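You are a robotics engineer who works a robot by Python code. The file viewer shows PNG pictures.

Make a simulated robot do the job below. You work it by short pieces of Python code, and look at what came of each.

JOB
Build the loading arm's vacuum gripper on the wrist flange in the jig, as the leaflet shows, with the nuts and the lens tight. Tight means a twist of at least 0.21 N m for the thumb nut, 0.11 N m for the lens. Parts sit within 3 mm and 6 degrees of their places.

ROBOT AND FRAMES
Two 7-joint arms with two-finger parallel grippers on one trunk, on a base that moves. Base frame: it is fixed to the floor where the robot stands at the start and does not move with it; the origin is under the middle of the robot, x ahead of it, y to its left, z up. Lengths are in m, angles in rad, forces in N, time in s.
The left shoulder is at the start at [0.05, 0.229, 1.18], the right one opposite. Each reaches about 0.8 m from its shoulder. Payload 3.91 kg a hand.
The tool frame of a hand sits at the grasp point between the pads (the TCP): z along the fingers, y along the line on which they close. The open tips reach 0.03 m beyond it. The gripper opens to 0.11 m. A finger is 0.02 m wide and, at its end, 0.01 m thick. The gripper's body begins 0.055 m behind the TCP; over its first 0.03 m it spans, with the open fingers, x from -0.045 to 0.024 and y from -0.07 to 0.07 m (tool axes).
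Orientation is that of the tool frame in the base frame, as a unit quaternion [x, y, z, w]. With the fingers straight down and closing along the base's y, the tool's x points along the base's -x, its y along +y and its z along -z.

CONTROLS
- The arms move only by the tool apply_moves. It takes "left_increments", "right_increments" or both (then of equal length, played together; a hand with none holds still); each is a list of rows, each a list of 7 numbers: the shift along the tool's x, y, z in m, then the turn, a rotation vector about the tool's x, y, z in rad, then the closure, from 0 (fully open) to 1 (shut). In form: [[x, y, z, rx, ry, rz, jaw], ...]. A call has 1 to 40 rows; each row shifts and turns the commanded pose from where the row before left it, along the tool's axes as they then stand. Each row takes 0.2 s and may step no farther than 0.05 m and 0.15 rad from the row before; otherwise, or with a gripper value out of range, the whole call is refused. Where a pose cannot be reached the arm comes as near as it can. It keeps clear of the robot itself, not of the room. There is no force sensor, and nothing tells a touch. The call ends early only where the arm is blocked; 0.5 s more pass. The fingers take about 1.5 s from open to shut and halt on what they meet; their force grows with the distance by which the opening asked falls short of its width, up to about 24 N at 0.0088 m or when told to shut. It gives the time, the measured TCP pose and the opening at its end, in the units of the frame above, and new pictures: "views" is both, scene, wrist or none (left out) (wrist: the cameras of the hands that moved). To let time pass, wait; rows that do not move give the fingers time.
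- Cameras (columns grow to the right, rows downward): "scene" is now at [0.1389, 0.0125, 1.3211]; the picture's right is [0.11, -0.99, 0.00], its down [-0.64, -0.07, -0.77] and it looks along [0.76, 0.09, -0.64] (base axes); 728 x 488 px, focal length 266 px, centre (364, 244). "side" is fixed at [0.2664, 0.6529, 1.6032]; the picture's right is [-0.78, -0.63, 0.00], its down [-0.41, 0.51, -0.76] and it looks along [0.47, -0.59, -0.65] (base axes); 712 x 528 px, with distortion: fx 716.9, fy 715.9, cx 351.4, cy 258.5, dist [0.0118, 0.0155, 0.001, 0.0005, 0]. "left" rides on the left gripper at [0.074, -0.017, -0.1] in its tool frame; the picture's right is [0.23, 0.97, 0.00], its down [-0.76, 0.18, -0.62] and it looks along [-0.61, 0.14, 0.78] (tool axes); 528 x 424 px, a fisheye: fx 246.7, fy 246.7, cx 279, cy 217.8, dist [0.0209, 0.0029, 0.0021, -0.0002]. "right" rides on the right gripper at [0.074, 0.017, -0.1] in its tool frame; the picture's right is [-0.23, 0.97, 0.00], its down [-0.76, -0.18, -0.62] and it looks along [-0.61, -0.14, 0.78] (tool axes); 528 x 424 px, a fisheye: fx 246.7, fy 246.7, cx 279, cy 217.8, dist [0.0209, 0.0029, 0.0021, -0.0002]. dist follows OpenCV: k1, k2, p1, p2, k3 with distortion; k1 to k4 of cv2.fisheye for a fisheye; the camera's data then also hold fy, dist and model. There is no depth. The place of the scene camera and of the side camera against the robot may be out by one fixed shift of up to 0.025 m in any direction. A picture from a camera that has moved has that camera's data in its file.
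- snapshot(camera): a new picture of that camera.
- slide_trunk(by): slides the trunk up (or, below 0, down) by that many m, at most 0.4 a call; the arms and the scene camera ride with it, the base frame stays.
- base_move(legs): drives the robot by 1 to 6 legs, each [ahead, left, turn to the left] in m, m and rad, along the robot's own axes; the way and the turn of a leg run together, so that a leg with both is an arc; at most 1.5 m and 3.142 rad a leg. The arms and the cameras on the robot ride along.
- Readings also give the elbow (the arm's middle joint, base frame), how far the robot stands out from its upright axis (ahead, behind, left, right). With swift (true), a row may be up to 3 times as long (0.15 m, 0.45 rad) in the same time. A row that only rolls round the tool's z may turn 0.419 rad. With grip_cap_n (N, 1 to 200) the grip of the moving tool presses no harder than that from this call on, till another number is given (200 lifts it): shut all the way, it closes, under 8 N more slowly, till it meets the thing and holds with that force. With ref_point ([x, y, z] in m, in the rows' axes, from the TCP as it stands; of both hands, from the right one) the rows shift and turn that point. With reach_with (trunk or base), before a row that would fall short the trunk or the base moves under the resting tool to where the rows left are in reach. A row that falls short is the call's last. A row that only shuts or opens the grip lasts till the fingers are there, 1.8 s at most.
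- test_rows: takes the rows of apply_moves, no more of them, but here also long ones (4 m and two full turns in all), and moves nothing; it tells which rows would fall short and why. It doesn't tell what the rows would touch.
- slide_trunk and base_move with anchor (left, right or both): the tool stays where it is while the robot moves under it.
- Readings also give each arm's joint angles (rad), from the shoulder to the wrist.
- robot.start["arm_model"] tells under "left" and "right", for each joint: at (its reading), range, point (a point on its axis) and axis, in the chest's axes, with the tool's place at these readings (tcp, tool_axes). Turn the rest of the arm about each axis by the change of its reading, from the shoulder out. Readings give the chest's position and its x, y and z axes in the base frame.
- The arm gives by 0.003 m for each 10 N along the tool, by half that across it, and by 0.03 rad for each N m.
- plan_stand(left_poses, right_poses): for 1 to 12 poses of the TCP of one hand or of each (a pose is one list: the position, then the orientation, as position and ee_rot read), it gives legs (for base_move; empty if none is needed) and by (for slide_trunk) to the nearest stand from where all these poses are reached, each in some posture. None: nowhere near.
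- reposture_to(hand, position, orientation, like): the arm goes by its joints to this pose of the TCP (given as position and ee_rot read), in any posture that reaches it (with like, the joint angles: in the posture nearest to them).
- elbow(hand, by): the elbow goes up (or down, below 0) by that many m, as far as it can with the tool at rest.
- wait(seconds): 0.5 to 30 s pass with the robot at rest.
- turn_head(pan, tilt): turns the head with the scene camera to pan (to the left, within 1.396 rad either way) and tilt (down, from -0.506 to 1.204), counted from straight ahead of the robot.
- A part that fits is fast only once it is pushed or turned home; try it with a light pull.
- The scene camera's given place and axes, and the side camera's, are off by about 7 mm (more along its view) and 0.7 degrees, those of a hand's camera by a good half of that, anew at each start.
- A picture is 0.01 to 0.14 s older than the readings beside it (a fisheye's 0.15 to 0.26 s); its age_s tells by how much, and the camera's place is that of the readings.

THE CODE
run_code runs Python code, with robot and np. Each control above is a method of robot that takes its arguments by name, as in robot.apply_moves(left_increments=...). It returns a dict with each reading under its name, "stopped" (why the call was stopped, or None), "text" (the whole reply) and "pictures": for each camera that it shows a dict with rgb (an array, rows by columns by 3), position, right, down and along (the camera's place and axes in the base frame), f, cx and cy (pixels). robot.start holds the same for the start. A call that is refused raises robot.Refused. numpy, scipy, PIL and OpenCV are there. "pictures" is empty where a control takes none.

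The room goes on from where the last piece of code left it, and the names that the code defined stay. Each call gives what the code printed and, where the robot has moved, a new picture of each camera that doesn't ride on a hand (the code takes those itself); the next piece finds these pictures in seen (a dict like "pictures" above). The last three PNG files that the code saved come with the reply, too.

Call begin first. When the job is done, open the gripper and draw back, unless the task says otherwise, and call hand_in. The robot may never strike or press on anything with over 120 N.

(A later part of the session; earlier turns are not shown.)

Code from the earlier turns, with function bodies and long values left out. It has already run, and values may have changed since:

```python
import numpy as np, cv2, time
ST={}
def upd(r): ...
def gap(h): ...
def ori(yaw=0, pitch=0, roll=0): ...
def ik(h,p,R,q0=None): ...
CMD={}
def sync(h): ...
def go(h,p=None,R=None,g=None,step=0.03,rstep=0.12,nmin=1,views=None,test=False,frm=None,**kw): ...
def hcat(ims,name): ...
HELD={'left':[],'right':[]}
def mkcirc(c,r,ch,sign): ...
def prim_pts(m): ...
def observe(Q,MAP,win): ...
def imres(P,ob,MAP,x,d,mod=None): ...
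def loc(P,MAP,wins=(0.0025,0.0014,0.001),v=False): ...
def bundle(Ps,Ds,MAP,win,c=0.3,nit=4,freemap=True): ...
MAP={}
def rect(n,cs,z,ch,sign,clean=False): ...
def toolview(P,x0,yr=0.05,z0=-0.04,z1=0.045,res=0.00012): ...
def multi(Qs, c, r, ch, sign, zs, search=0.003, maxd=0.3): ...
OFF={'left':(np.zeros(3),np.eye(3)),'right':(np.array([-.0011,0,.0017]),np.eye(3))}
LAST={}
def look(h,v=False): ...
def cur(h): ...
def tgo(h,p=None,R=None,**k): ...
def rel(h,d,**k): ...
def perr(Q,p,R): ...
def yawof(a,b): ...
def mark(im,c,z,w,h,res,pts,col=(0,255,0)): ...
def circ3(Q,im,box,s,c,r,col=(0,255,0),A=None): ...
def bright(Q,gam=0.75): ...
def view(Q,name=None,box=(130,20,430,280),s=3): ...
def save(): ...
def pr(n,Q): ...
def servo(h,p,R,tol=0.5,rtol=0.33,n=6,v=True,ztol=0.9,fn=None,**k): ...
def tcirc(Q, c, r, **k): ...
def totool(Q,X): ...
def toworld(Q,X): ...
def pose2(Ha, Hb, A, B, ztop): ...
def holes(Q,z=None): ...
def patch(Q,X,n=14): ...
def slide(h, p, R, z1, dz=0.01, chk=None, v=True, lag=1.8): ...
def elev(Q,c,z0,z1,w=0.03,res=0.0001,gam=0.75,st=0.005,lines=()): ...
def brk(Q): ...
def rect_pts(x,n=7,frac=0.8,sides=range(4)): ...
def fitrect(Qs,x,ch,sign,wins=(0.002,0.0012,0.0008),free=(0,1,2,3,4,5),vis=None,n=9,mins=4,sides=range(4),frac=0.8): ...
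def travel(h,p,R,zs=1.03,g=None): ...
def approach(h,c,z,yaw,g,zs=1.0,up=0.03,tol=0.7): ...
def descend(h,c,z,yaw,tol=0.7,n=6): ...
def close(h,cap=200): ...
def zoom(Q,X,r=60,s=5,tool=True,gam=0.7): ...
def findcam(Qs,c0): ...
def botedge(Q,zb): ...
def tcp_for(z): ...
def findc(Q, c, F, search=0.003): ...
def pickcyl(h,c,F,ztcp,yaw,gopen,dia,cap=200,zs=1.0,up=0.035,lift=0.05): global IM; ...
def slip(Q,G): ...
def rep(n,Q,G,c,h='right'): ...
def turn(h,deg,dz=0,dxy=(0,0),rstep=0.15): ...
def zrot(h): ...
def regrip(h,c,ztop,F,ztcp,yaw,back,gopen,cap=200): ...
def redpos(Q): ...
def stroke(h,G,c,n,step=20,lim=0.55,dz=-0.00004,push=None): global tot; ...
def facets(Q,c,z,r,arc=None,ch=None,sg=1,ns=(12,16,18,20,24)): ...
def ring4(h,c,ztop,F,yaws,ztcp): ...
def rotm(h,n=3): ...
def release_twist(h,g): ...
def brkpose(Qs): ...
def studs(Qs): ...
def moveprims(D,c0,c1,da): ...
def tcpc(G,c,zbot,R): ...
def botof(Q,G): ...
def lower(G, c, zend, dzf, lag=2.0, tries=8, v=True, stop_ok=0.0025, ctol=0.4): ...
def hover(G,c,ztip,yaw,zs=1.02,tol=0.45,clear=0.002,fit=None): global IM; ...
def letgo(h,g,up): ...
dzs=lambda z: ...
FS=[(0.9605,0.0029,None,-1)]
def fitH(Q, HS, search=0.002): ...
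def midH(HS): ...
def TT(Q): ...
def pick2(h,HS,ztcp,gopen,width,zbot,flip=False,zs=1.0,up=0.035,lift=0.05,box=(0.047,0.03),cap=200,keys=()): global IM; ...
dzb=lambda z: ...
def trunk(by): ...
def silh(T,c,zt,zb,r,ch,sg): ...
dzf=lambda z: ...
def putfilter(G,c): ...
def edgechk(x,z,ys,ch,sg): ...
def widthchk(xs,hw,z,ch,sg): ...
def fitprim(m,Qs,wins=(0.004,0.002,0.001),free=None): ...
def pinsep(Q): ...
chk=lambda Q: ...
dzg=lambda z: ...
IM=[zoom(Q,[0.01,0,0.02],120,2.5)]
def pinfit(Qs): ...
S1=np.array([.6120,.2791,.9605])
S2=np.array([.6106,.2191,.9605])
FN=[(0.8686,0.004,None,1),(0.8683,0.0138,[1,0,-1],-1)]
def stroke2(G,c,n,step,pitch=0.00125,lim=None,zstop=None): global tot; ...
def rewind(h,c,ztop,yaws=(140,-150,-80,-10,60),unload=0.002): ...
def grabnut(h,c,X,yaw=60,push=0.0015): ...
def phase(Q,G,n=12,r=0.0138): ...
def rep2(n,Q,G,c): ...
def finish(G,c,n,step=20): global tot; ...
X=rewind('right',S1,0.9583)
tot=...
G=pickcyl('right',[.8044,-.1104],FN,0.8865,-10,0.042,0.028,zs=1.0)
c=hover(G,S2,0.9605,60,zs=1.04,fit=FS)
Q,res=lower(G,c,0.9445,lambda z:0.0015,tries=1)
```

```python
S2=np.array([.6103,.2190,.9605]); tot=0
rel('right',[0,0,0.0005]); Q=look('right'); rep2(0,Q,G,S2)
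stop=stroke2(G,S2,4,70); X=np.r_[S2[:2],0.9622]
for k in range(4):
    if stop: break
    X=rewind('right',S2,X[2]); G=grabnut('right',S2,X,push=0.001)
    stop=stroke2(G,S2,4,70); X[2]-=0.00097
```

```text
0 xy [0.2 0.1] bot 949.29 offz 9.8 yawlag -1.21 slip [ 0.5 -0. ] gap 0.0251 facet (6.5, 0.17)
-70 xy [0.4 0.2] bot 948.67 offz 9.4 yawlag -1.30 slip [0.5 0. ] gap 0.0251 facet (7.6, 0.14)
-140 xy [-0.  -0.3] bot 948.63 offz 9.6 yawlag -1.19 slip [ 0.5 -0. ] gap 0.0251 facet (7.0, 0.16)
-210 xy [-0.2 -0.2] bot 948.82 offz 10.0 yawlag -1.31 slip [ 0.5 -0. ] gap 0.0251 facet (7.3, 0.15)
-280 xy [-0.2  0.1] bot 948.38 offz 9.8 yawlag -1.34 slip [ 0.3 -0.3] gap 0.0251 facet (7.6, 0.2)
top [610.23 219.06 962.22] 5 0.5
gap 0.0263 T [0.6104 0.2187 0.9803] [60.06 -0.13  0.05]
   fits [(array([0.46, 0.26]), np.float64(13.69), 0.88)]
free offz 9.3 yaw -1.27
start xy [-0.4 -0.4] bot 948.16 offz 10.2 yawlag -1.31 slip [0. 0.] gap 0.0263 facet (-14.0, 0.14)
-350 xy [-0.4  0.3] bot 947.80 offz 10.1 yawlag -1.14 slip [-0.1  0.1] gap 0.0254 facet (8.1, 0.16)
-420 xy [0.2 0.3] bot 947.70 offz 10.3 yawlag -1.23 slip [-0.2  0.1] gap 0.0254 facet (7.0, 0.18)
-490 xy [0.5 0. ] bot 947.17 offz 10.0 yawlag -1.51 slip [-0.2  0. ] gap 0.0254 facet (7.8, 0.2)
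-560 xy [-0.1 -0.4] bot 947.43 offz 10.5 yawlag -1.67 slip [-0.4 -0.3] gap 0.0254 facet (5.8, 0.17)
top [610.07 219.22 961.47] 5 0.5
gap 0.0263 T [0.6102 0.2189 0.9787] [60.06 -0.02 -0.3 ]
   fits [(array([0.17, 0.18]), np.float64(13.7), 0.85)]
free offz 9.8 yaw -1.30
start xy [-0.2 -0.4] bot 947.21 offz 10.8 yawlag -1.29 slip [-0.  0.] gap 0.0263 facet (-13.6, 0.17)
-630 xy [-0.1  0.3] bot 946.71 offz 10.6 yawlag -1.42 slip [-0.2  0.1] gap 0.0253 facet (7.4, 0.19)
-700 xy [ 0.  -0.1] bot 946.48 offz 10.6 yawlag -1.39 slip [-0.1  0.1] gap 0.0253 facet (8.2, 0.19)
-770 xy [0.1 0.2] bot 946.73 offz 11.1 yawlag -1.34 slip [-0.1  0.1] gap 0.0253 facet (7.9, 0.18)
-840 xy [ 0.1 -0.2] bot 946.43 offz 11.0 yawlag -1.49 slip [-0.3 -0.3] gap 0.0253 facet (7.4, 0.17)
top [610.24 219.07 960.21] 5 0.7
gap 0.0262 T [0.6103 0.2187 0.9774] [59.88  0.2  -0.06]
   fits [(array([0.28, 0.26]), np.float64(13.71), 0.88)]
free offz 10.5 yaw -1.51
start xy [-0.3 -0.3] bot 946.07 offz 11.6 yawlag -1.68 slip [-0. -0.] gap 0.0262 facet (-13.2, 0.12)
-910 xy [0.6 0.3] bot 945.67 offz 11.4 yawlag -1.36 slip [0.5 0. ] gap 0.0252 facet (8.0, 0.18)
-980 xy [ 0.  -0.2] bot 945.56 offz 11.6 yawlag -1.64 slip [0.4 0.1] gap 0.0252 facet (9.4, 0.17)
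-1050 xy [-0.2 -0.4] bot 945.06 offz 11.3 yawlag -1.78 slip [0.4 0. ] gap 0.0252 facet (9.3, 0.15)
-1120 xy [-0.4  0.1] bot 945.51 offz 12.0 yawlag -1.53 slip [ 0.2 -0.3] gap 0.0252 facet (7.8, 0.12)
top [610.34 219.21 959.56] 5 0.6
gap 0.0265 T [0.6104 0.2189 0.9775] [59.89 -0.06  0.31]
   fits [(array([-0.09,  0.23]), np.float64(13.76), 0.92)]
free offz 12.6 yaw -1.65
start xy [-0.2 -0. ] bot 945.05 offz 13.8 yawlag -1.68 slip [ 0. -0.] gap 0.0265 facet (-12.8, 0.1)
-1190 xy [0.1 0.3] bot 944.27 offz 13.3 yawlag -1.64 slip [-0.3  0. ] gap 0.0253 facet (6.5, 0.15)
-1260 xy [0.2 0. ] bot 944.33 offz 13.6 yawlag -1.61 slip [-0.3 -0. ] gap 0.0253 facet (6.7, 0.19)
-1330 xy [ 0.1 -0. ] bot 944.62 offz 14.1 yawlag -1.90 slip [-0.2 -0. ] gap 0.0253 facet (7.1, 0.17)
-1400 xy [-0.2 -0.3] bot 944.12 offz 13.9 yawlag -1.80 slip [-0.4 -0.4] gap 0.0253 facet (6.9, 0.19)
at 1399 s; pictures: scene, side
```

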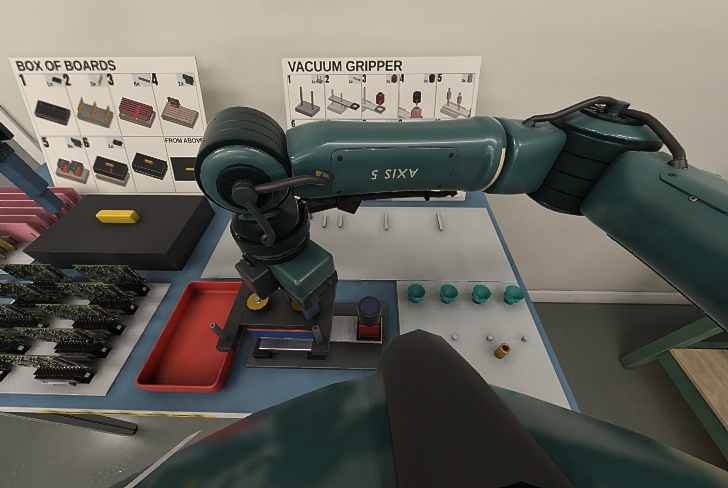

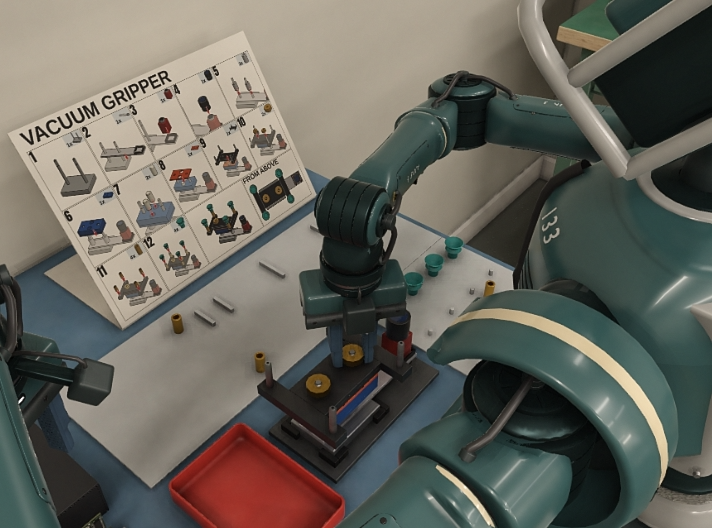

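```python
def resync(h):
    Q=look(h); CMD[h]=(Q['T'][0].copy(),Q['T'][1].copy()); OFF[h]=(np.zeros(3),np.eye(3))
X=rewind('right',S2,0.9585); resync('right'); G=grabnut('right',S2,X,push=0.001)
done=finish(G,S2,12); print(done)
if done:
    for i in range(8):
        turn('right',-5); tot-=5; Q=look('right'); rep2(tot,Q,G,S2)
        if np.abs(slip(Q,G)).max()>2.5: break
```

```text
top [610.1  219.1  958.33] 5 0.4
gap 0.0264 T [0.6105 0.219  0.9764] [59.98 -0.14  0.04]
   fits [(array([0.3 , 0.24]), np.float64(13.74), 0.92)]
free offz 1.1 yaw -0.05
start xy [-0.1 -0.1] bot 944.47 offz 2.3 yawlag -0.07 slip [ 0. -0.] gap 0.0264 facet (-13.6, 0.15)
-1420 xy [-0.3 -0. ] bot 944.12 offz 2.0 yawlag 0.00 slip [-0.1  0. ] gap 0.0253 facet (7.6, 0.18)
-1440 xy [-0.1  0.1] bot 943.94 offz 1.9 yawlag 0.11 slip [-0.1 -0. ] gap 0.0253 facet (7.7, 0.14)
-1460 xy [-0.1  0.2] bot 943.85 offz 1.9 yawlag 0.04 slip [-0.1  0. ] gap 0.0253 facet (7.8, 0.17)
-1480 xy [0.1 0.3] bot 943.74 offz 1.9 yawlag 0.18 slip [-0.1 -0. ] gap 0.0253 facet (7.4, 0.18)
-1500 xy [ 0.  -0.1] bot 943.61 offz 1.8 yawlag 0.02 slip [-0.1  0. ] gap 0.0253 facet (8.5, 0.17)
-1520 xy [ 0.  -0.1] bot 943.51 offz 1.8 yawlag -0.13 slip [-0.   0.1] gap 0.0253 facet (7.6, 0.16)
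-1540 xy [0.2 0.1] bot 943.85 offz 2.2 yawlag -0.17 slip [-0. -0.] gap 0.0253 facet (8.0, 0.17)
-1560 xy [-0.5  0.4] bot 944.46 offz 2.9 yawlag 0.24 slip [-0.1 -0.2] gap 0.0253 facet (6.5, 0.13)
-1580 xy [-0.1  0.3] bot 943.78 offz 2.2 yawlag 0.17 slip [-0.2  0.1] gap 0.0253 facet (6.8, 0.17)
-1600 xy [0.2 0.2] bot 943.95 offz 2.5 yawlag -0.07 slip [-0.   0.1] gap 0.0253 facet (7.3, 0.17)
-1620 xy [-0.3  0.2] bot 944.34 offz 2.9 yawlag 0.15 slip [-0. -0.] gap 0.0253 facet (6.3, 0.16)
-1640 xy [-0.1  0.3] bot 943.86 offz 2.5 yawlag 0.25 slip [0.1 0. ] gap 0.0253 facet (5.9, 0.19)
False
at 1430 s; pictures: scene, side
```

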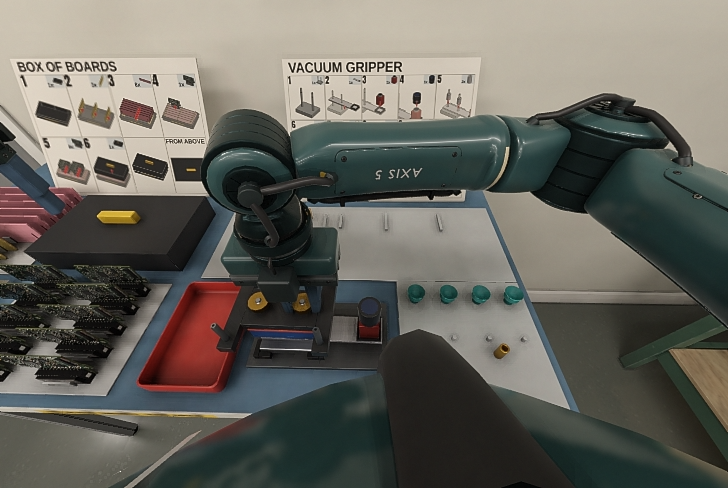

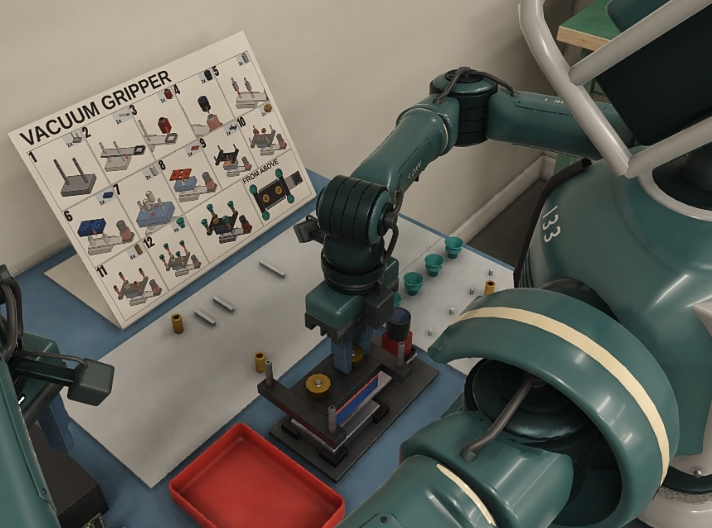

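```python
X=rewind('right',S2,0.9578,yaws=(180,-120,-60,0,60)); resync('right'); G=grabnut('right',S2,X,push=0.0007)
done=finish(G,S2,10); print(done)
if done:
    for i in range(10):
        turn('right',-5); tot-=5; Q=look('right'); rep2(tot,Q,G,S2)
        if np.abs(slip(Q,G)).max()>2.5: break
```

```text
top [610.18 218.94 957.7 ] 5 0.5
gap 0.0268 T [0.6106 0.2192 0.976 ] [59.76 -0.18  0.07]
   fits [(array([0.33, 0.21]), np.float64(13.73), 0.88)]
free offz 0.2 yaw 0.06
start xy [-0.2  0. ] bot 943.42 offz 1.0 yawlag 0.04 slip [ 0. -0.] gap 0.0268 facet (5.3, 0.14)
-1660 xy [-0.4 -0.1] bot 943.39 offz 1.1 yawlag 0.71 slip [-0.1 -0. ] gap 0.0259 facet (-12.5, 0.15)
-1680 xy [-0.1  0.1] bot 943.36 offz 1.1 yawlag 0.33 slip [-0.1  0. ] gap 0.0273 facet (-3.9, 0.15)
-1700 xy [-0.2  0.2] bot 943.39 offz 1.2 yawlag 0.70 slip [-0.1  0. ] gap 0.0251 facet (8.1, 0.23)
True
-1705 xy [0.3 0.1] bot 943.30 offz 1.1 yawlag 0.64 slip [0.4 0. ] gap 0.0255 facet (1.5, 0.16)
-1710 xy [0.1 0.2] bot 943.29 offz 1.0 yawlag 0.44 slip [0.2 0. ] gap 0.0264 facet (-3.4, 0.14)
-1715 xy [ 0.4 -0.2] bot 943.52 offz 1.3 yawlag 0.49 slip [0.6 0. ] gap 0.0269 facet (-8.4, 0.14)
-1720 xy [ 0.4 -0.2] bot 943.53 offz 1.3 yawlag 0.49 slip [0.6 0. ] gap 0.0269 facet (-13.9, 0.1)
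-1725 xy [ 0.4 -0.4] bot 943.29 offz 1.1 yawlag 0.36 slip [0.5 0. ] gap 0.0268 facet (12.0, 0.15)
-1730 xy [-0.5  0. ] bot 943.36 offz 1.1 yawlag 0.27 slip [-0.6  0.1] gap 0.0267 facet (5.9, 0.16)
-1735 xy [-0.4  0.1] bot 943.42 offz 1.2 yawlag -0.03 slip [-0.4  0. ] gap 0.0261 facet (1.9, 0.13)
-1740 xy [-0.4  0.2] bot 943.36 offz 1.1 yawlag -0.10 slip [-0.6 -0.1] gap 0.0253 facet (-2.3, 0.12)
-1745 xy [-0.6  0.5] bot 943.42 offz 1.2 yawlag 0.66 slip [-0.8  0. ] gap 0.0251 facet (-8.6, 0.11)
-1750 xy [-0.4  0.4] bot 943.43 offz 1.2 yawlag 0.70 slip [-0.7  0.1] gap 0.0258 facet (-13.2, 0.11)
at 1464 s; pictures: scene, side
```

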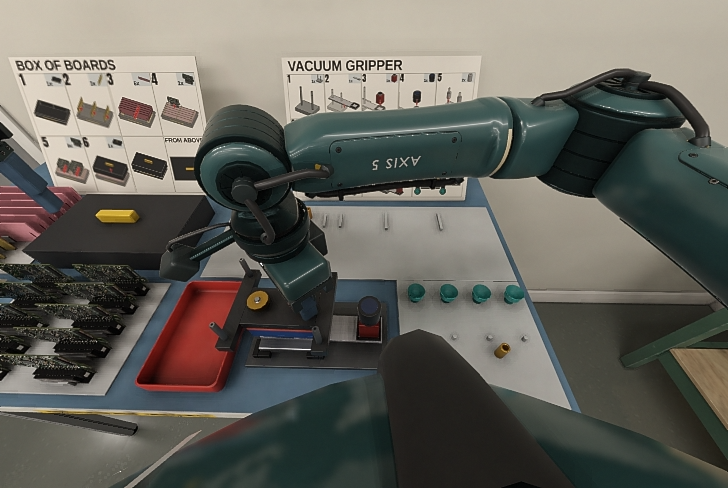

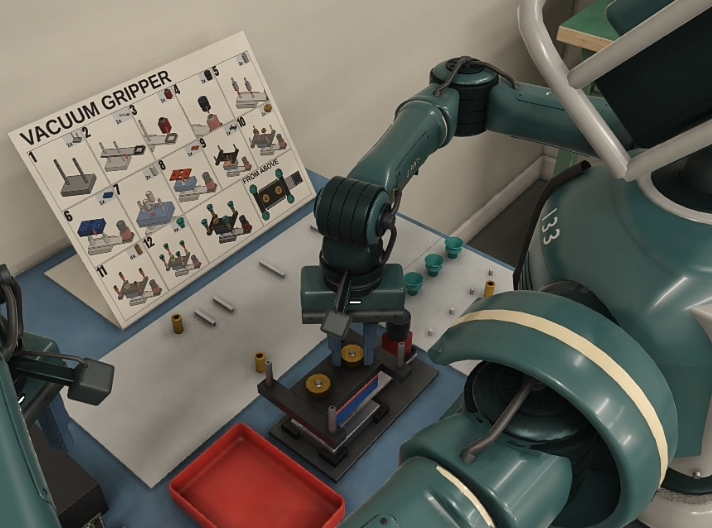

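```python
release_twist('right',0.038); HELD['right']=[]
travel('right',np.r_[S1[:2],0.99],ori(30),1.035); resync('right')
G=grabnut('right',S1,np.r_[S1[:2],0.9577],yaw=30,push=0.0005); tot=0
for i in range(14):
    turn('right',-6); tot-=6; Q=look('right'); rep2(tot,Q,G,S1)
    if np.abs(slip(Q,G)).max()>2.5: break
release_twist('right',0.038); rel('right',[0,0,0.062],step=0.012); resync('right')
```

```text
spring-back mm [0.02 0.1  0.08] deg [0.028 0.006 0.518] twist Nm 0.302
gap 0.026 T [0.612  0.2787 0.976 ] [30.24 -0.12 -0.13]
   fits [(array([-0.12,  0.24]), np.float64(13.8), 0.75)]
free offz 0.5 yaw -0.21
start xy [-0.1 -0.1] bot 943.69 offz 1.0 yawlag 0.13 slip [0. 0.] gap 0.026 facet (0.4, 0.14)
-6 xy [0.7 0.5] bot 943.51 offz 0.9 yawlag 0.25 slip [ 0.8 -0. ] gap 0.0251 facet (-4.3, 0.1)
-12 xy [ 0.2 -0. ] bot 943.24 offz 0.6 yawlag 0.82 slip [ 0.2 -0. ] gap 0.0254 facet (-12.7, 0.1)
-18 xy [ 0.  -0.2] bot 943.47 offz 0.8 yawlag 0.84 slip [ 0. -0.] gap 0.0263 facet (12.3, 0.12)
-24 xy [-0.1 -0.2] bot 943.21 offz 0.6 yawlag 0.67 slip [-0.2 -0.1] gap 0.0267 facet (5.3, 0.18)
-30 xy [-0.3 -0.1] bot 943.21 offz 0.6 yawlag 0.26 slip [-0.4 -0. ] gap 0.027 facet (1.0, 0.16)
-36 xy [-0.8  0.1] bot 943.03 offz 0.4 yawlag 0.40 slip [-1.2  0. ] gap 0.0268 facet (-6.0, 0.13)
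-42 xy [-1.3  0.4] bot 942.72 offz 0.1 yawlag 0.06 slip [-1.8 -0.1] gap 0.0261 facet (-12.4, 0.16)
-48 xy [-0.3  0.1] bot 942.75 offz 0.1 yawlag -0.09 slip [-0.9 -0.1] gap 0.0254 facet (11.2, 0.19)
-54 xy [-1.   0.2] bot 942.69 offz 0.0 yawlag 0.88 slip [-1.7 -0.1] gap 0.0252 facet (6.2, 0.18)
-60 xy [-1.3  0.6] bot 942.72 offz 0.1 yawlag 0.57 slip [-2.1 -0.1] gap 0.0261 facet (-0.1, 0.19)
-66 xy [-1.3  0.7] bot 942.52 offz -0.1 yawlag 0.51 slip [-2.2 -0. ] gap 0.0267 facet (-5.4, 0.12)
-72 xy [-1.2  1. ] bot 942.47 offz -0.2 yawlag 0.52 slip [-2.5 -0.1] gap 0.0271 facet (-12.5, 0.18)
-78 xy [-1.1  1.1] bot 942.53 offz -0.1 yawlag 0.28 slip [-2.6 -0.1] gap 0.0271 facet (11.4, 0.12)
spring-back mm [0.14 0.44 0.51] deg [-0.061  0.051  0.062] twist Nm 0.036
at 1499 s; pictures: scene, side
```

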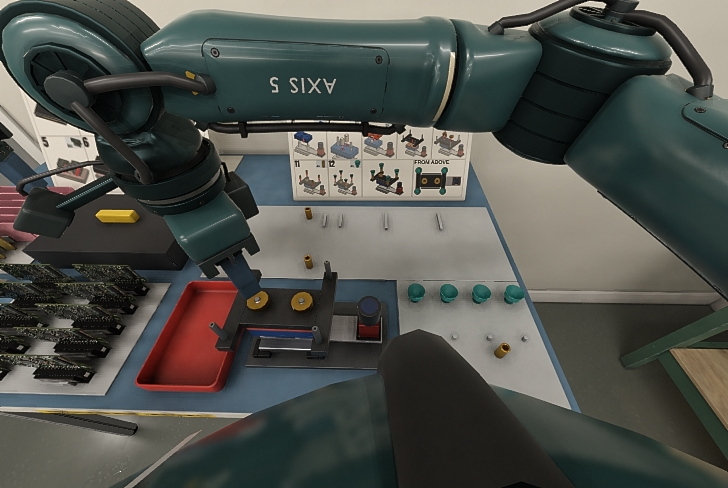

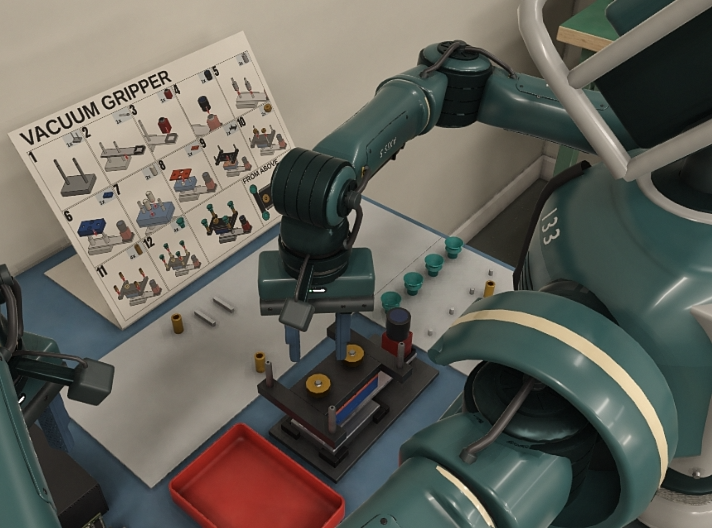

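```python
src=open('lib8.py').read().replace("    for lo,hi in HELD[Q['h']]: m|=hitbox(o,Xt,lo,hi)\n","    for lo,hi in HELD[Q['h']]: m|=hitbox(o,Xt,lo,hi)\n    for lo,hi in OCC: m|=hitbox(Q['position'],X,lo,hi)&(X[:,2]<lo[2])\n")
i=src.index('def hidden'); j=src.index('def mkline'); exec(src[i:j]); open('lib8.py','w').write(src)
OCC=[([.580,.178,.903],[.642,.321,.946]),([.549,.177,.929],[.674,.203,.946]),([.549,.296,.929],[.674,.322,.946]),([.590,.112,.879],[.626,.147,.953])]
for k in ('F0','F1','F2','F3'): MAP.pop(k)
go('right',g=0.06)
BV=[]
for p_,y in [([0.61,0.25,1.035],-91),([0.61,0.17,1.035],-91),([0.61,0.12,1.035],-91),([0.68,0.2,1.035],0),([0.70,0.28,1.035],0),([0.62,0.28,1.035],0),([0.62,0.19,1.035],0),([0.61,0.25,1.035],-135),([0.59,0.25,1.035],-180)]:
    try: tgo('right',p_,ori(y),test=True); BV.append(look('right'))
    except Exception as e: print(p_,e)
PIN=pinfit(BV); print(ST['r']['chest position'])
for P_ in PIN: print(multi(BV,P_,0.003,None,-1,[P_[2]],0.001))
print(multi(BV,S1,0.0138,[1,0,-1],-1,[0.958]),multi(BV,S2,0.0138,[1,0,-1],-1,[0.958]))
for ch_ in (1.17,1.22):
  for h in ('right','left'):
    for n,p_ in [('P%d'%i,np.r_[P_[:2],1.0]) for i,P_ in enumerate(PIN)]+[('sl3',[.5385,.033,.93]),('sl4',[.577,-.069,.93]),('sl1',[.744,.244,.9]),('sl2',[.884,.265,.9])]:
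        q,e=ik(h,np.array(p_)-[0.304,0.119,ch_],ori(0),ST['r'][h+'_joint angles'])
        if e<0.02: print(ch_,h,n,np.round(q,2),round(e,4))
```

```text
1 1 [660.98 307.72] (7, array([660.9 , 307.06, 984.23]), np.float64(1.19), np.float64(0.45))
-1 1 [565.02 310.43] (4, array([565.31, 310.82, 984.36]), np.float64(1.23), np.float64(0.31))
1 -1 [657.58 187.77] (7, array([656.14, 187.23, 984.12]), np.float64(1.25), np.float64(0.32))
-1 -1 [561.62 190.48] (6, array([560.54, 191.26, 984.43]), np.float64(1.17), np.float64(0.36))
[0.3044, 0.1177, 1.1684]
(5, array([660.98, 306.97, 984.06]), np.float64(3.03), np.float64(0.28))
(3, array([565.36, 310.85, 984.33]), np.float64(2.96), np.float64(0.42))
(6, array([656.3 , 187.06, 983.95]), np.float64(3.21), np.float64(0.27))
(5, array([560.57, 191.12, 984.16]), np.float64(3.05), np.float64(0.3))
(8, array([611.96, 279.02, 957.79]), np.float64(13.86), np.float64(0.31)) (9, array([610.19, 219.07, 957.77]), np.float64(13.85), np.float64(0.22))
1.17 right sl3 [ 2.37  0.04 -2.42  2.47  1.67 -0.51  2.  ] 0.0001
1.17 right sl1 [ 1.21 -0.18 -1.34  1.16  1.12 -1.68  1.27] 0.0
1.17 left P0 [ 1.39  0.92 -1.29  2.21 -1.58  1.74 -1.87] 0.0
1.17 left P1 [ 1.23  0.98 -1.12  2.5  -1.51  1.83 -1.65] 0.0113
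1.17 left P2 [ 1.42  0.51 -1.35  2.08 -1.61  1.77 -1.58] 0.0
1.17 left P3 [ 1.43  0.49 -1.36  2.39 -1.55  1.76 -1.25] 0.0
1.17 left sl3 [ 1.19 -0.06 -1.5   1.98 -1.89  1.81 -1.15] 0.0
1.17 left sl4 [ 1.27 -0.34 -1.51  1.49 -1.87  1.7  -1.34] 0.0
1.17 left sl1 [ 1.23  0.61 -1.4   1.8  -1.85  1.61 -1.99] 0.0
1.17 left sl2 [ 1.34  0.38 -1.41  1.09 -1.8   1.54 -2.44] 0.0
1.22 right P1 [ 1.57 -0.37 -1.67  1.51  1.58 -1.48  1.88] 0.0
1.22 right sl3 [ 2.26 -0.14 -2.55  2.42  1.29 -0.38  2.37] 0.0
1.22 right sl1 [ 1.08 -0.2  -1.31  1.09  0.98 -1.64  1.2 ] 0.0
1.22 left P0 [ 1.27  0.93 -1.34  2.21 -1.72  1.67 -1.89] 0.0
1.22 left P1 [ 1.08  1.   -1.19  2.5  -1.73  1.76 -1.7 ] 0.0105
1.22 left P2 [ 1.29  0.51 -1.38  2.08 -1.76  1.73 -1.61] 0.0
1.22 left P3 [ 1.23  0.5  -1.4   2.39 -1.77  1.79 -1.3 ] 0.0
1.22 left sl3 [ 1.04 -0.04 -1.55  1.94 -2.06  1.79 -1.23] 0.0
1.22 left sl4 [ 1.14 -0.33 -1.56  1.45 -1.99  1.66 -1.38] 0.0
1.22 left sl1 [ 1.14  0.6  -1.43  1.74 -1.94  1.52 -2.02] 0.0
1.22 left sl2 [ 1.26  0.35 -1.43  1.02 -1.83  1.45 -2.47] 0.0
at 1520 s; pictures: scene, side
```

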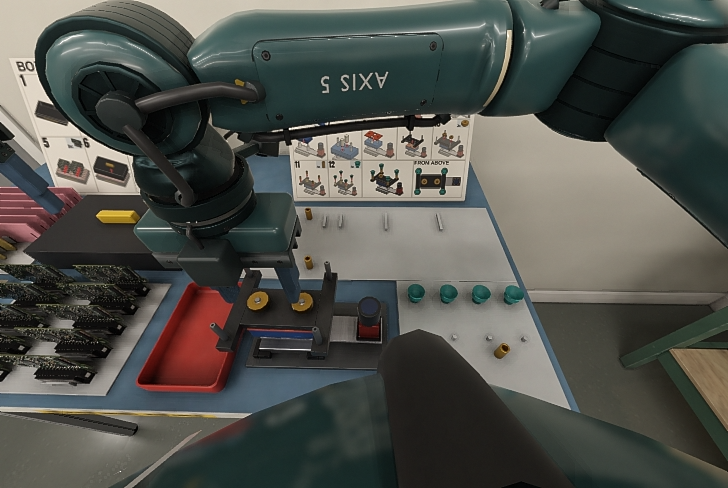

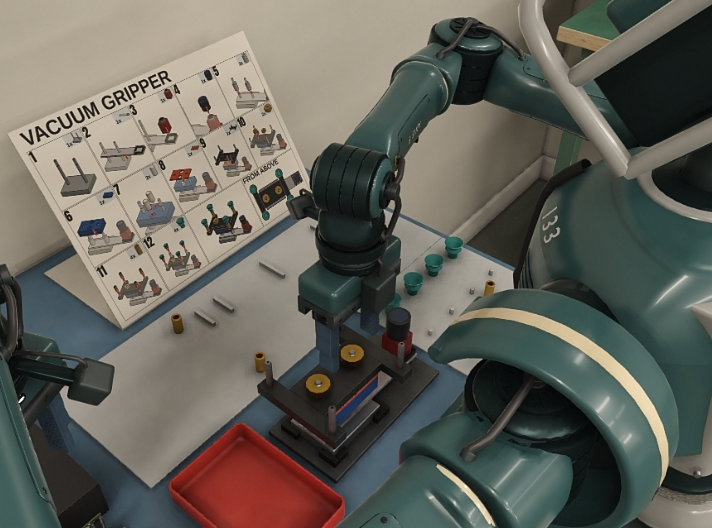

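```python
PIN=[np.array([.66093,.30702,.9842]),np.array([.56533,.31083,.9843]),np.array([.6562,.18715,.9841]),np.array([.56055,.1912,.9843])]
MAP['n1']=fitprim(mkcirc([.61196,.27902,.9578],.01386,[1,0,-1],-1),BV,wins=(0.001,0.001)); MAP['n2']=fitprim(mkcirc([.61019,.21907,.9578],.01386,[1,0,-1],-1),BV,wins=(0.001,0.001)); save()
tgo('right',[0.64,0.15,1.045],ori(-90),test=True); tgo('right',[0.70,-0.14,1.05],ori(-90),test=True)
FSL=[(0.8816,0.0043,None,1),(0.881,0.0071,[1,0,-1],-1)]
FP=[(0.9842,0.0012,None,1),(0.9841,0.003,None,-1)]
dzp=lambda z: 0.0018 if z>0.979 else (0.006 if z>0.953 else 0.003)
def sleeve(h,c0,pin,yp,yq,zs=0.98,via=None):
    global G
    G=pickcyl(h,c0,FSL,0.8955,yp,0.028,0.0135,zs=zs,lift=0.055); print(G['c'],G['c0'],G['zb'])
    for v in via or []: tgo(h,v,ori(yp),test=True)
    c=hover(G,pin,0.9843,yq,zs=1.05,fit=FP)
    Q,res=lower(G,c,0.9445,dzp); IM.append(zoom(Q,[0,0,0.035],50,3.5)); hcat(IM,'b.png')
    if res in('down','seated'): letgo(h,0.028,0.06); resync(h)
    return res
tgo('left',[0.80,0.38,1.04],ori(45),test=True); resync('left')
MAP.pop('sl2');MAP.pop('sl2o')
sleeve('left',[.88397,.26473],PIN[0],45,90)
```

```text
[611.95 279.08 957.7   13.89] 8 123 0.19
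[610.14 219.1  957.75  13.86] 9 139 0.22
   fits [(array([884.04, 264.55]), np.float64(4.35), 0.9), (array([883.98, 264.38]), np.float64(7.03), 0.81)]
at grasp [ 0.54 -0.42  0.2 ] [-0.09  0.06  0.12]
   fits [(array([883.98, 264.59]), np.float64(4.32), 1.0), (array([883.9 , 264.47]), np.float64(7.03), 0.85)]
gap 0.0129 T [0.8846 0.264  0.8958] [45.11 -0.1   0.01]
   fits [(array([-0.77, -1.37]), np.float64(4.28), 0.5), (array([ 0.41, -0.18]), np.float64(7.36), 0.54)]
   fits [(array([ 0.44, -0.28]), np.float64(7.48), 0.46)]
[ 0.0004 -0.0003] [-0.0001 -0.0007] 0.0417962619371427
   fits [(array([660.86, 306.87]), np.float64(1.05), 1.0), (array([660.79, 307.05]), np.float64(3.07), 1.0)]
hover [0.49 0.28] 986.2 [90.08  0.09 -0.14]
986.2(0.5,0.3|0.0) 984.0(0.5,0.3|-0.4) 982.0(0.6,0.3|-0.6) 980.1(-0.2,-0.0|-0.5) 978.1(0.1,0.2|-0.4) 972.2(0.2,0.3|-0.2) 966.3(0.2,0.3|0.1) 959.6(0.0,0.3|-0.6) 953.5(-0.4,-0.5|-0.6) 948.5(0.6,-0.5|0.6) 946.0(0.4,0.3|1.0) 945.2(0.4,0.3|0.6)
down
at 1564 s; pictures: scene, side, a.png, b.png
```

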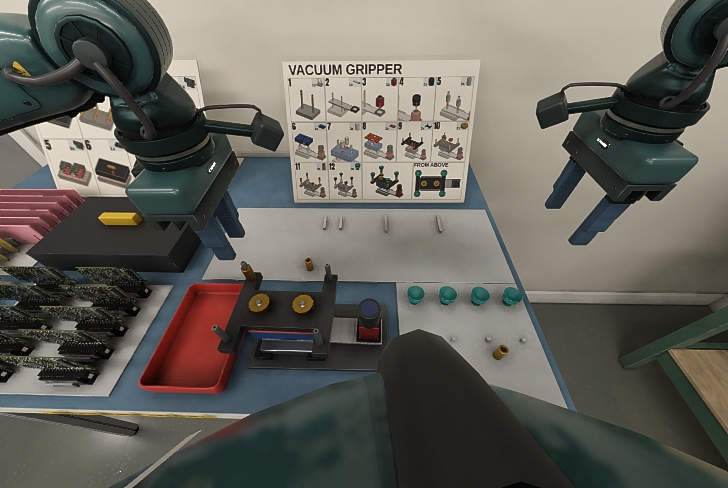

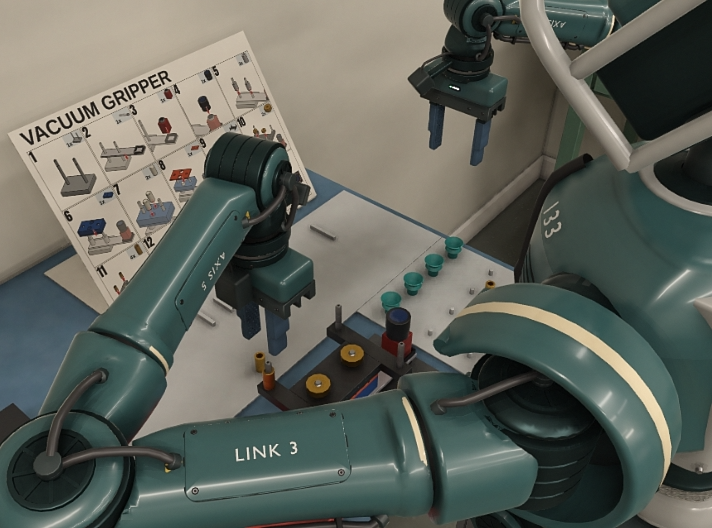

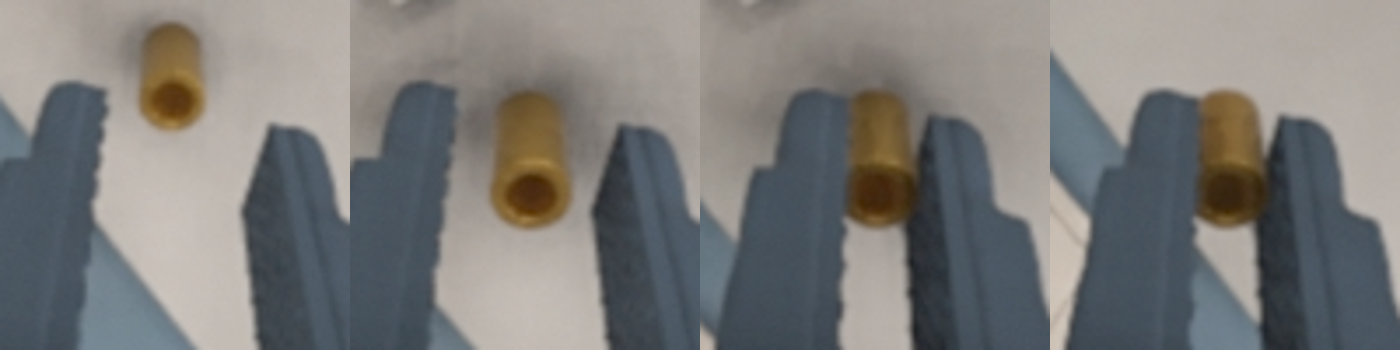

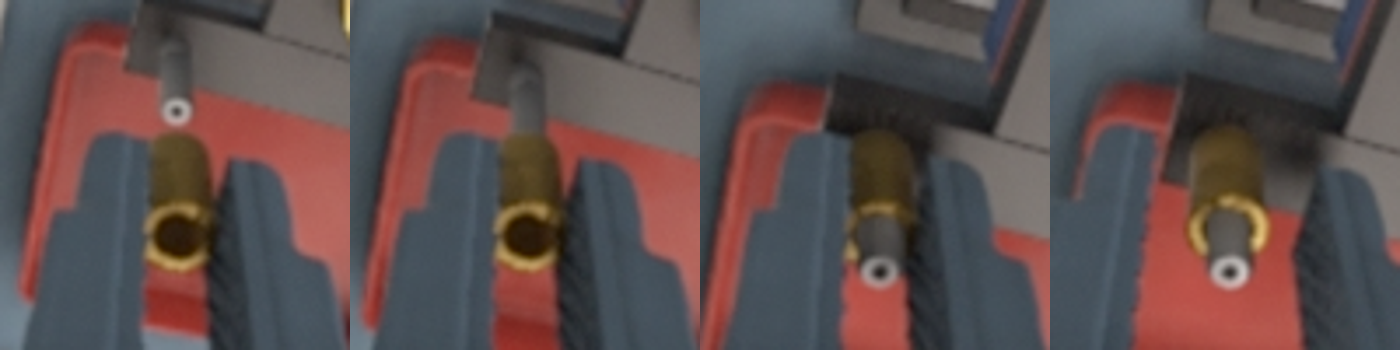

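```python
src=open('lib14.py').read().replace("    a=findc(Tcam(Q),[0,0],FT,0.002); zb","    pred=totool(Q,np.r_[c3,F[0][0]])[:2]; a=findc(Tcam(Q),[0,0],FT,0.002); zb").replace("    return dict(c=b if b is not None else a,c0=a,","    xs=[pred[0]]+[x[0] for x in (a,b) if x is not None and abs(x[0]-pred[0])<0.001]\n    return dict(c=np.array([np.mean(xs),0.0002]),c0=pred,")
open('lib14.py','w').write(src); exec(src)
r=upd(robot.base_move(legs=[[-0.045,0,0]])); print(r['robot x, y, heading'],r['chest position'])
for h in ('left','right'):
    sync(h); OFF[h]=(np.zeros(3),np.eye(3)); Q=look(h,True); resync(h)
```

```text
[0.2575, 0.1172, 0.005] [0.2583, 0.1187, 1.1734]
loc n 209 / 217 med 0.17 d [-0.11  0.38 -0.13] [-0.05  0.06 -0.03] sd [0.17 0.18 0.16]
loc n 171 / 171 med 0.08 d [-0.11  0.04 -0.57] [ 0.06 -0.01 -0.14] sd [0.38 0.32 0.14]
at 1567 s; pictures: scene, side
```

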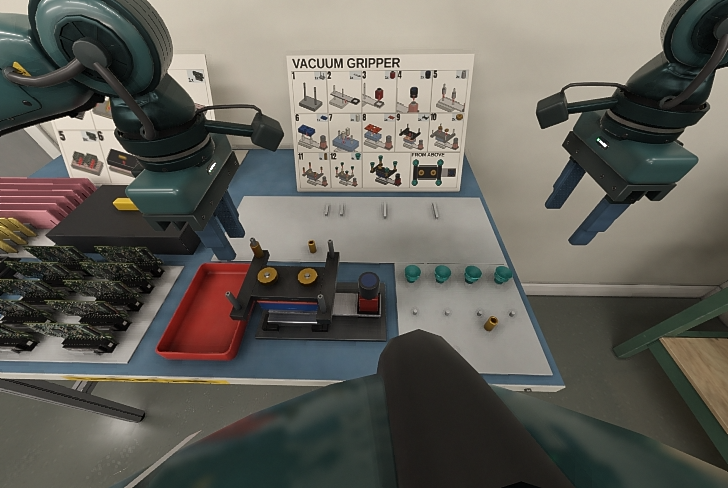

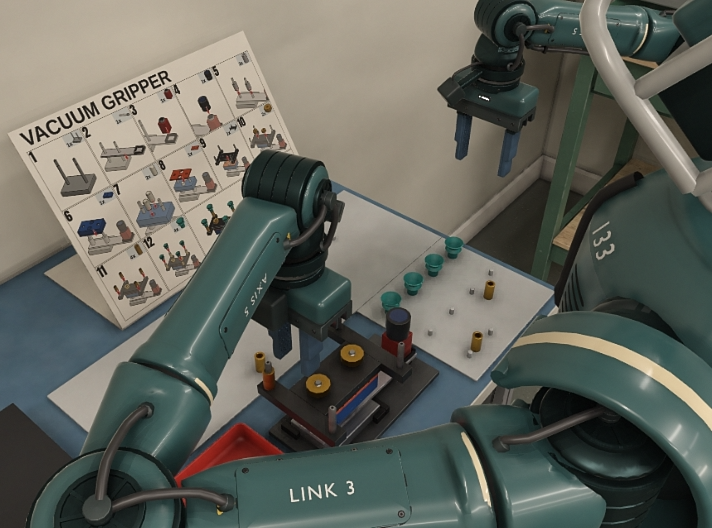

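```python
MAP.pop('sl1');MAP.pop('sl1o')
tgo('left',[0.745,0.27,1.05],ori(175),test=True)
sleeve('left',[.74405,.24425],PIN[1],179,90,zs=1.04)
```

```text
fits [(array([743.95, 243.93]), np.float64(4.5), 0.96), (array([743.91, 243.96]), np.float64(6.97), 0.9)]
at grasp [0.12 0.33 0.11] [0.16 0.2  0.14]
   fits [(array([744.1 , 243.99]), np.float64(4.52), 0.96), (array([743.87, 244.  ]), np.float64(6.88), 0.73)]
gap 0.0121 T [0.7437 0.2443 0.8957] [179.15  -0.42  -0.13]
   fits [(array([-0.09,  0.08]), np.float64(4.65), 0.71)]
   fits [(array([-0.05,  0.01]), np.float64(4.53), 0.81), (array([-0.5 ,  0.02]), np.float64(6.86), 0.48)]
[0.     0.0002] [0.0003 0.0003] 0.04171680125471289
   fits [(array([564.96, 310.71]), np.float64(1.02), 1.0), (array([564.89, 310.84]), np.float64(3.16), 1.0)]
hover [-0.36 -0.33] 986.7 [89.96 -0.15  0.03]
986.7(-0.4,-0.3|0.0) 984.3(0.2,-0.1|-0.6) 983.0(0.2,1.0|-0.1) 980.8(0.2,0.0|-0.4) 978.7(0.2,0.1|-0.5) 972.6(0.1,-0.6|-0.3) 967.2(0.1,-0.6|0.4) 961.0(0.3,0.1|0.2) 954.3(0.3,0.0|-0.5) 948.7(0.4,-0.4|-0.1) 945.8(0.4,0.3|-0.1) 944.7(0.4,0.3|0.4)
down
at 1611 s; pictures: scene, side, a.png, b.png
```

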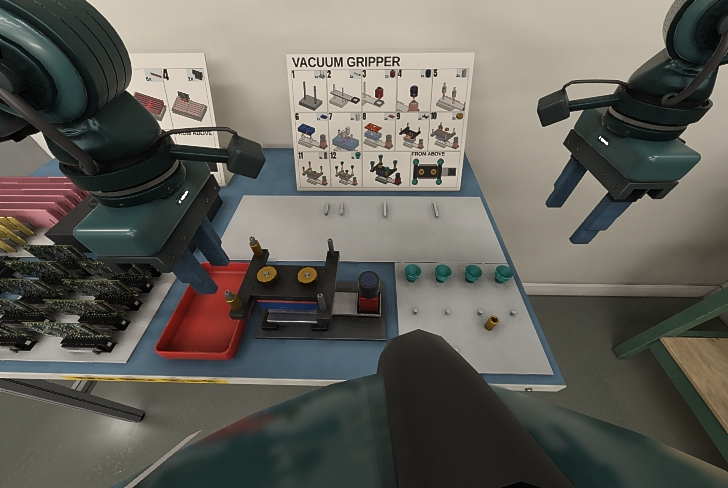

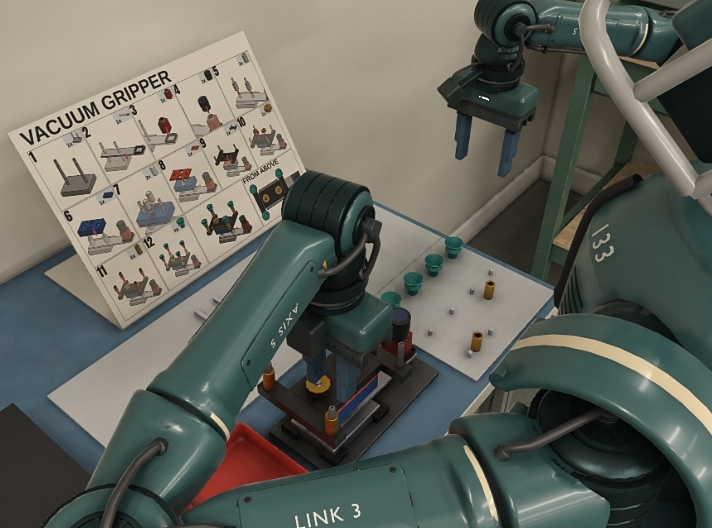

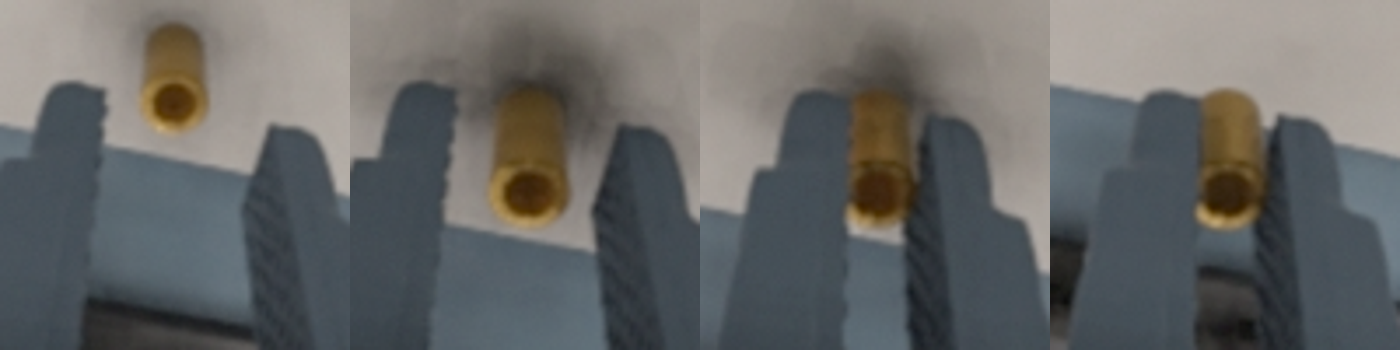

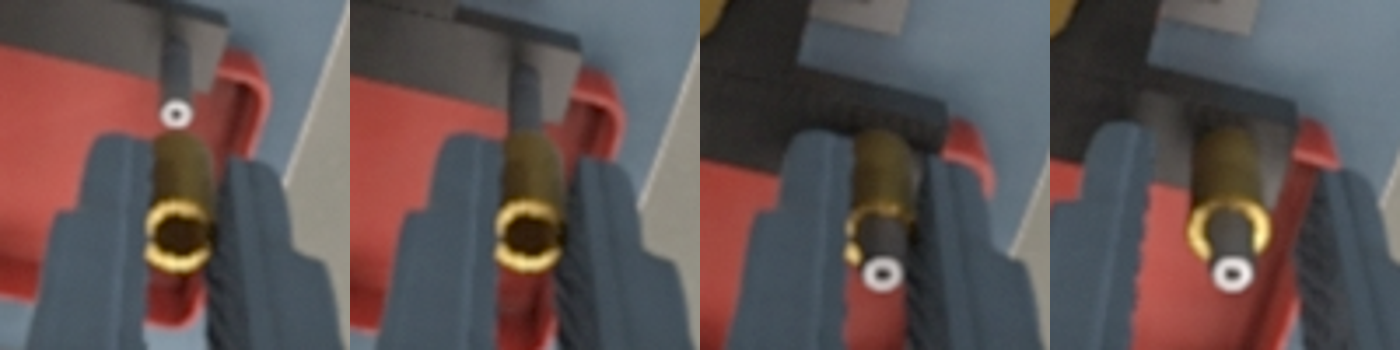

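```python
tgo('left',[0.62,0.40,1.07],ori(60),test=True); tgo('left',[0.63,0.58,1.09],ori(20),test=True)
sleeve('right',[.5385,.03284],PIN[3],-90,-90,zs=1.0)
```

```text
fits [(array([538.56,  33.2 ]), np.float64(4.44), 0.88), (array([538.49,  32.92]), np.float64(6.94), 1.0)]
at grasp [0.23 0.15 0.29] [-0.13  0.3   0.3 ]
   fits [(array([538.58,  32.82]), np.float64(4.55), 0.9), (array([538.46,  32.45]), np.float64(6.93), 1.0)]
gap 0.0121 T [0.5387 0.0332 0.8957] [-90.21   0.13  -0.31]
   fits [(array([ 0.09, -0.05]), np.float64(4.6), 0.79), (array([-0.33, -0.14]), np.float64(6.85), 0.56)]
   fits [(array([0.04, 0.09]), np.float64(4.5), 0.75), (array([-0.29, -0.14]), np.float64(6.85), 0.73)]
[-0.0002  0.0002] [-0.0005 -0.0001] 0.04167373106697769
   fits [(array([560.52, 191.34]), np.float64(1.05), 1.0), (array([560.55, 191.27]), np.float64(3.05), 1.0)]
hover [0.12 0.51] 986.0 [-90.19  -0.19   0.21]
986.0(0.1,0.5|0.0) 984.6(1.1,0.6|0.4) 982.2(0.1,0.4|-0.1) 980.3(0.0,0.4|-0.3) 978.1(0.1,0.4|-0.6) 971.6(0.3,0.4|-0.9) 966.9(0.4,0.2|0.6) 961.0(0.6,-0.4|0.8) 954.5(0.3,0.3|0.1) 950.2(0.5,0.0|1.4) 947.1(0.3,0.2|1.4) 946.0(0.3,0.3|1.5)
down
at 1652 s; pictures: scene, side, a.png, b.png
```

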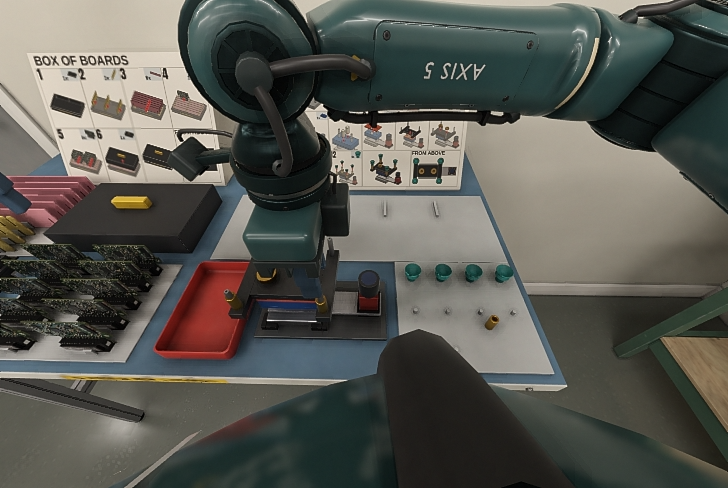

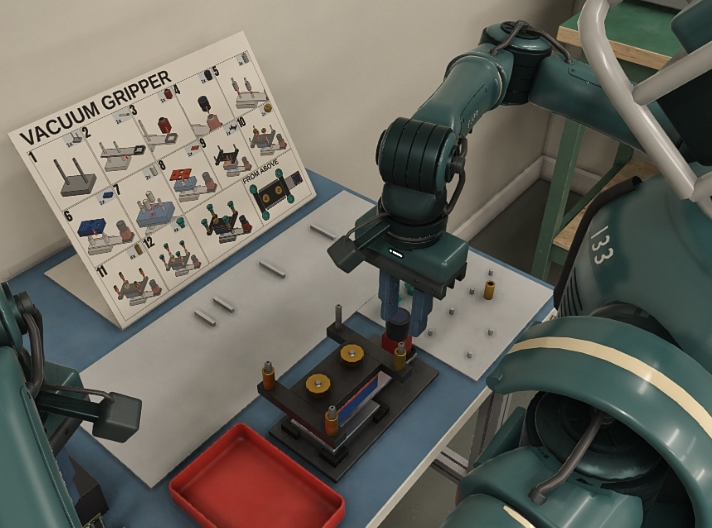

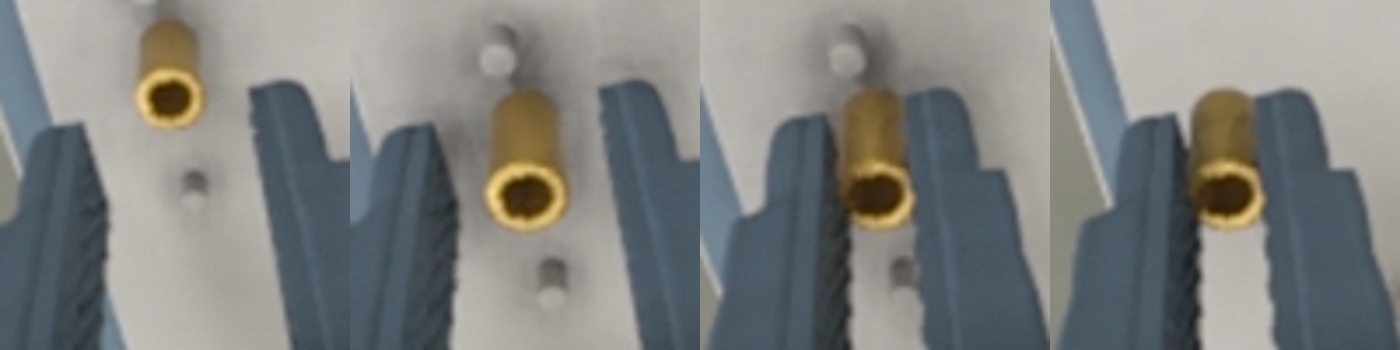

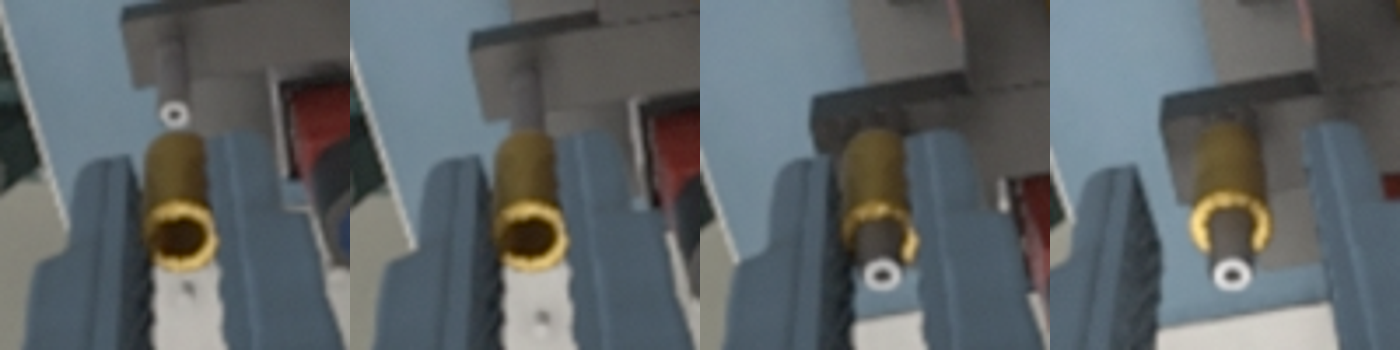

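```python
assert not HELD['right'] and gap('right')>0.025
tgo('right',[0.60,0.03,1.045],ori(-90),test=True)
sleeve('right',[.57695,-.0689],PIN[2],-90,-90,zs=0.98,via=[[0.60,0.0,0.99]])
```

```text
fits [(array([576.75, -69.33]), np.float64(4.45), 0.96), (array([576.73, -69.49]), np.float64(6.94), 1.0)]
at grasp [ 0.18  0.24 -0.27] [-0.1   0.24  0.12]
   fits [(array([576.61, -68.68]), np.float64(4.58), 0.9), (array([576.58, -69.01]), np.float64(6.89), 1.0)]
gap 0.0128 T [ 0.5769 -0.0691  0.8953] [-89.87   0.1   -0.23]
   fits [(array([ 0.47, -0.05]), np.float64(4.6), 0.75), (array([ 0.19, -0.16]), np.float64(6.89), 0.65)]
   fits [(array([0.44, 0.11]), np.float64(4.51), 0.69), (array([ 0.2 , -0.14]), np.float64(6.86), 0.65)]
[0.0003 0.0002] [ 0.0002 -0.0003] 0.04129190193654253
   fits [(array([656.39, 187.53]), np.float64(1.07), 1.0), (array([656.29, 187.53]), np.float64(3.13), 1.0)]
hover [-0.32  0.01] 985.9 [-89.87   0.27  -0.24]
985.9(-0.3,0.0|0.0) 984.3(-0.5,0.1|0.2) 982.6(-0.4,-0.6|0.3) 981.1(-0.3,-0.3|0.5) 979.2(-0.2,-0.6|0.3) 976.6(-0.6,-0.3|-0.7) 970.7(-0.6,-0.3|-0.6) 963.9(0.0,0.6|-1.1) 959.4(-0.2,-0.6|0.8) 953.9(-0.5,-0.5|1.2) 947.5(0.3,-0.4|0.8) 945.4(0.3,-0.3|0.5) 945.5(0.3,-0.4|0.6) 945.5(0.3,-0.4|0.9)
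down
at 1691 s; pictures: scene, side, a.png, b.png
```

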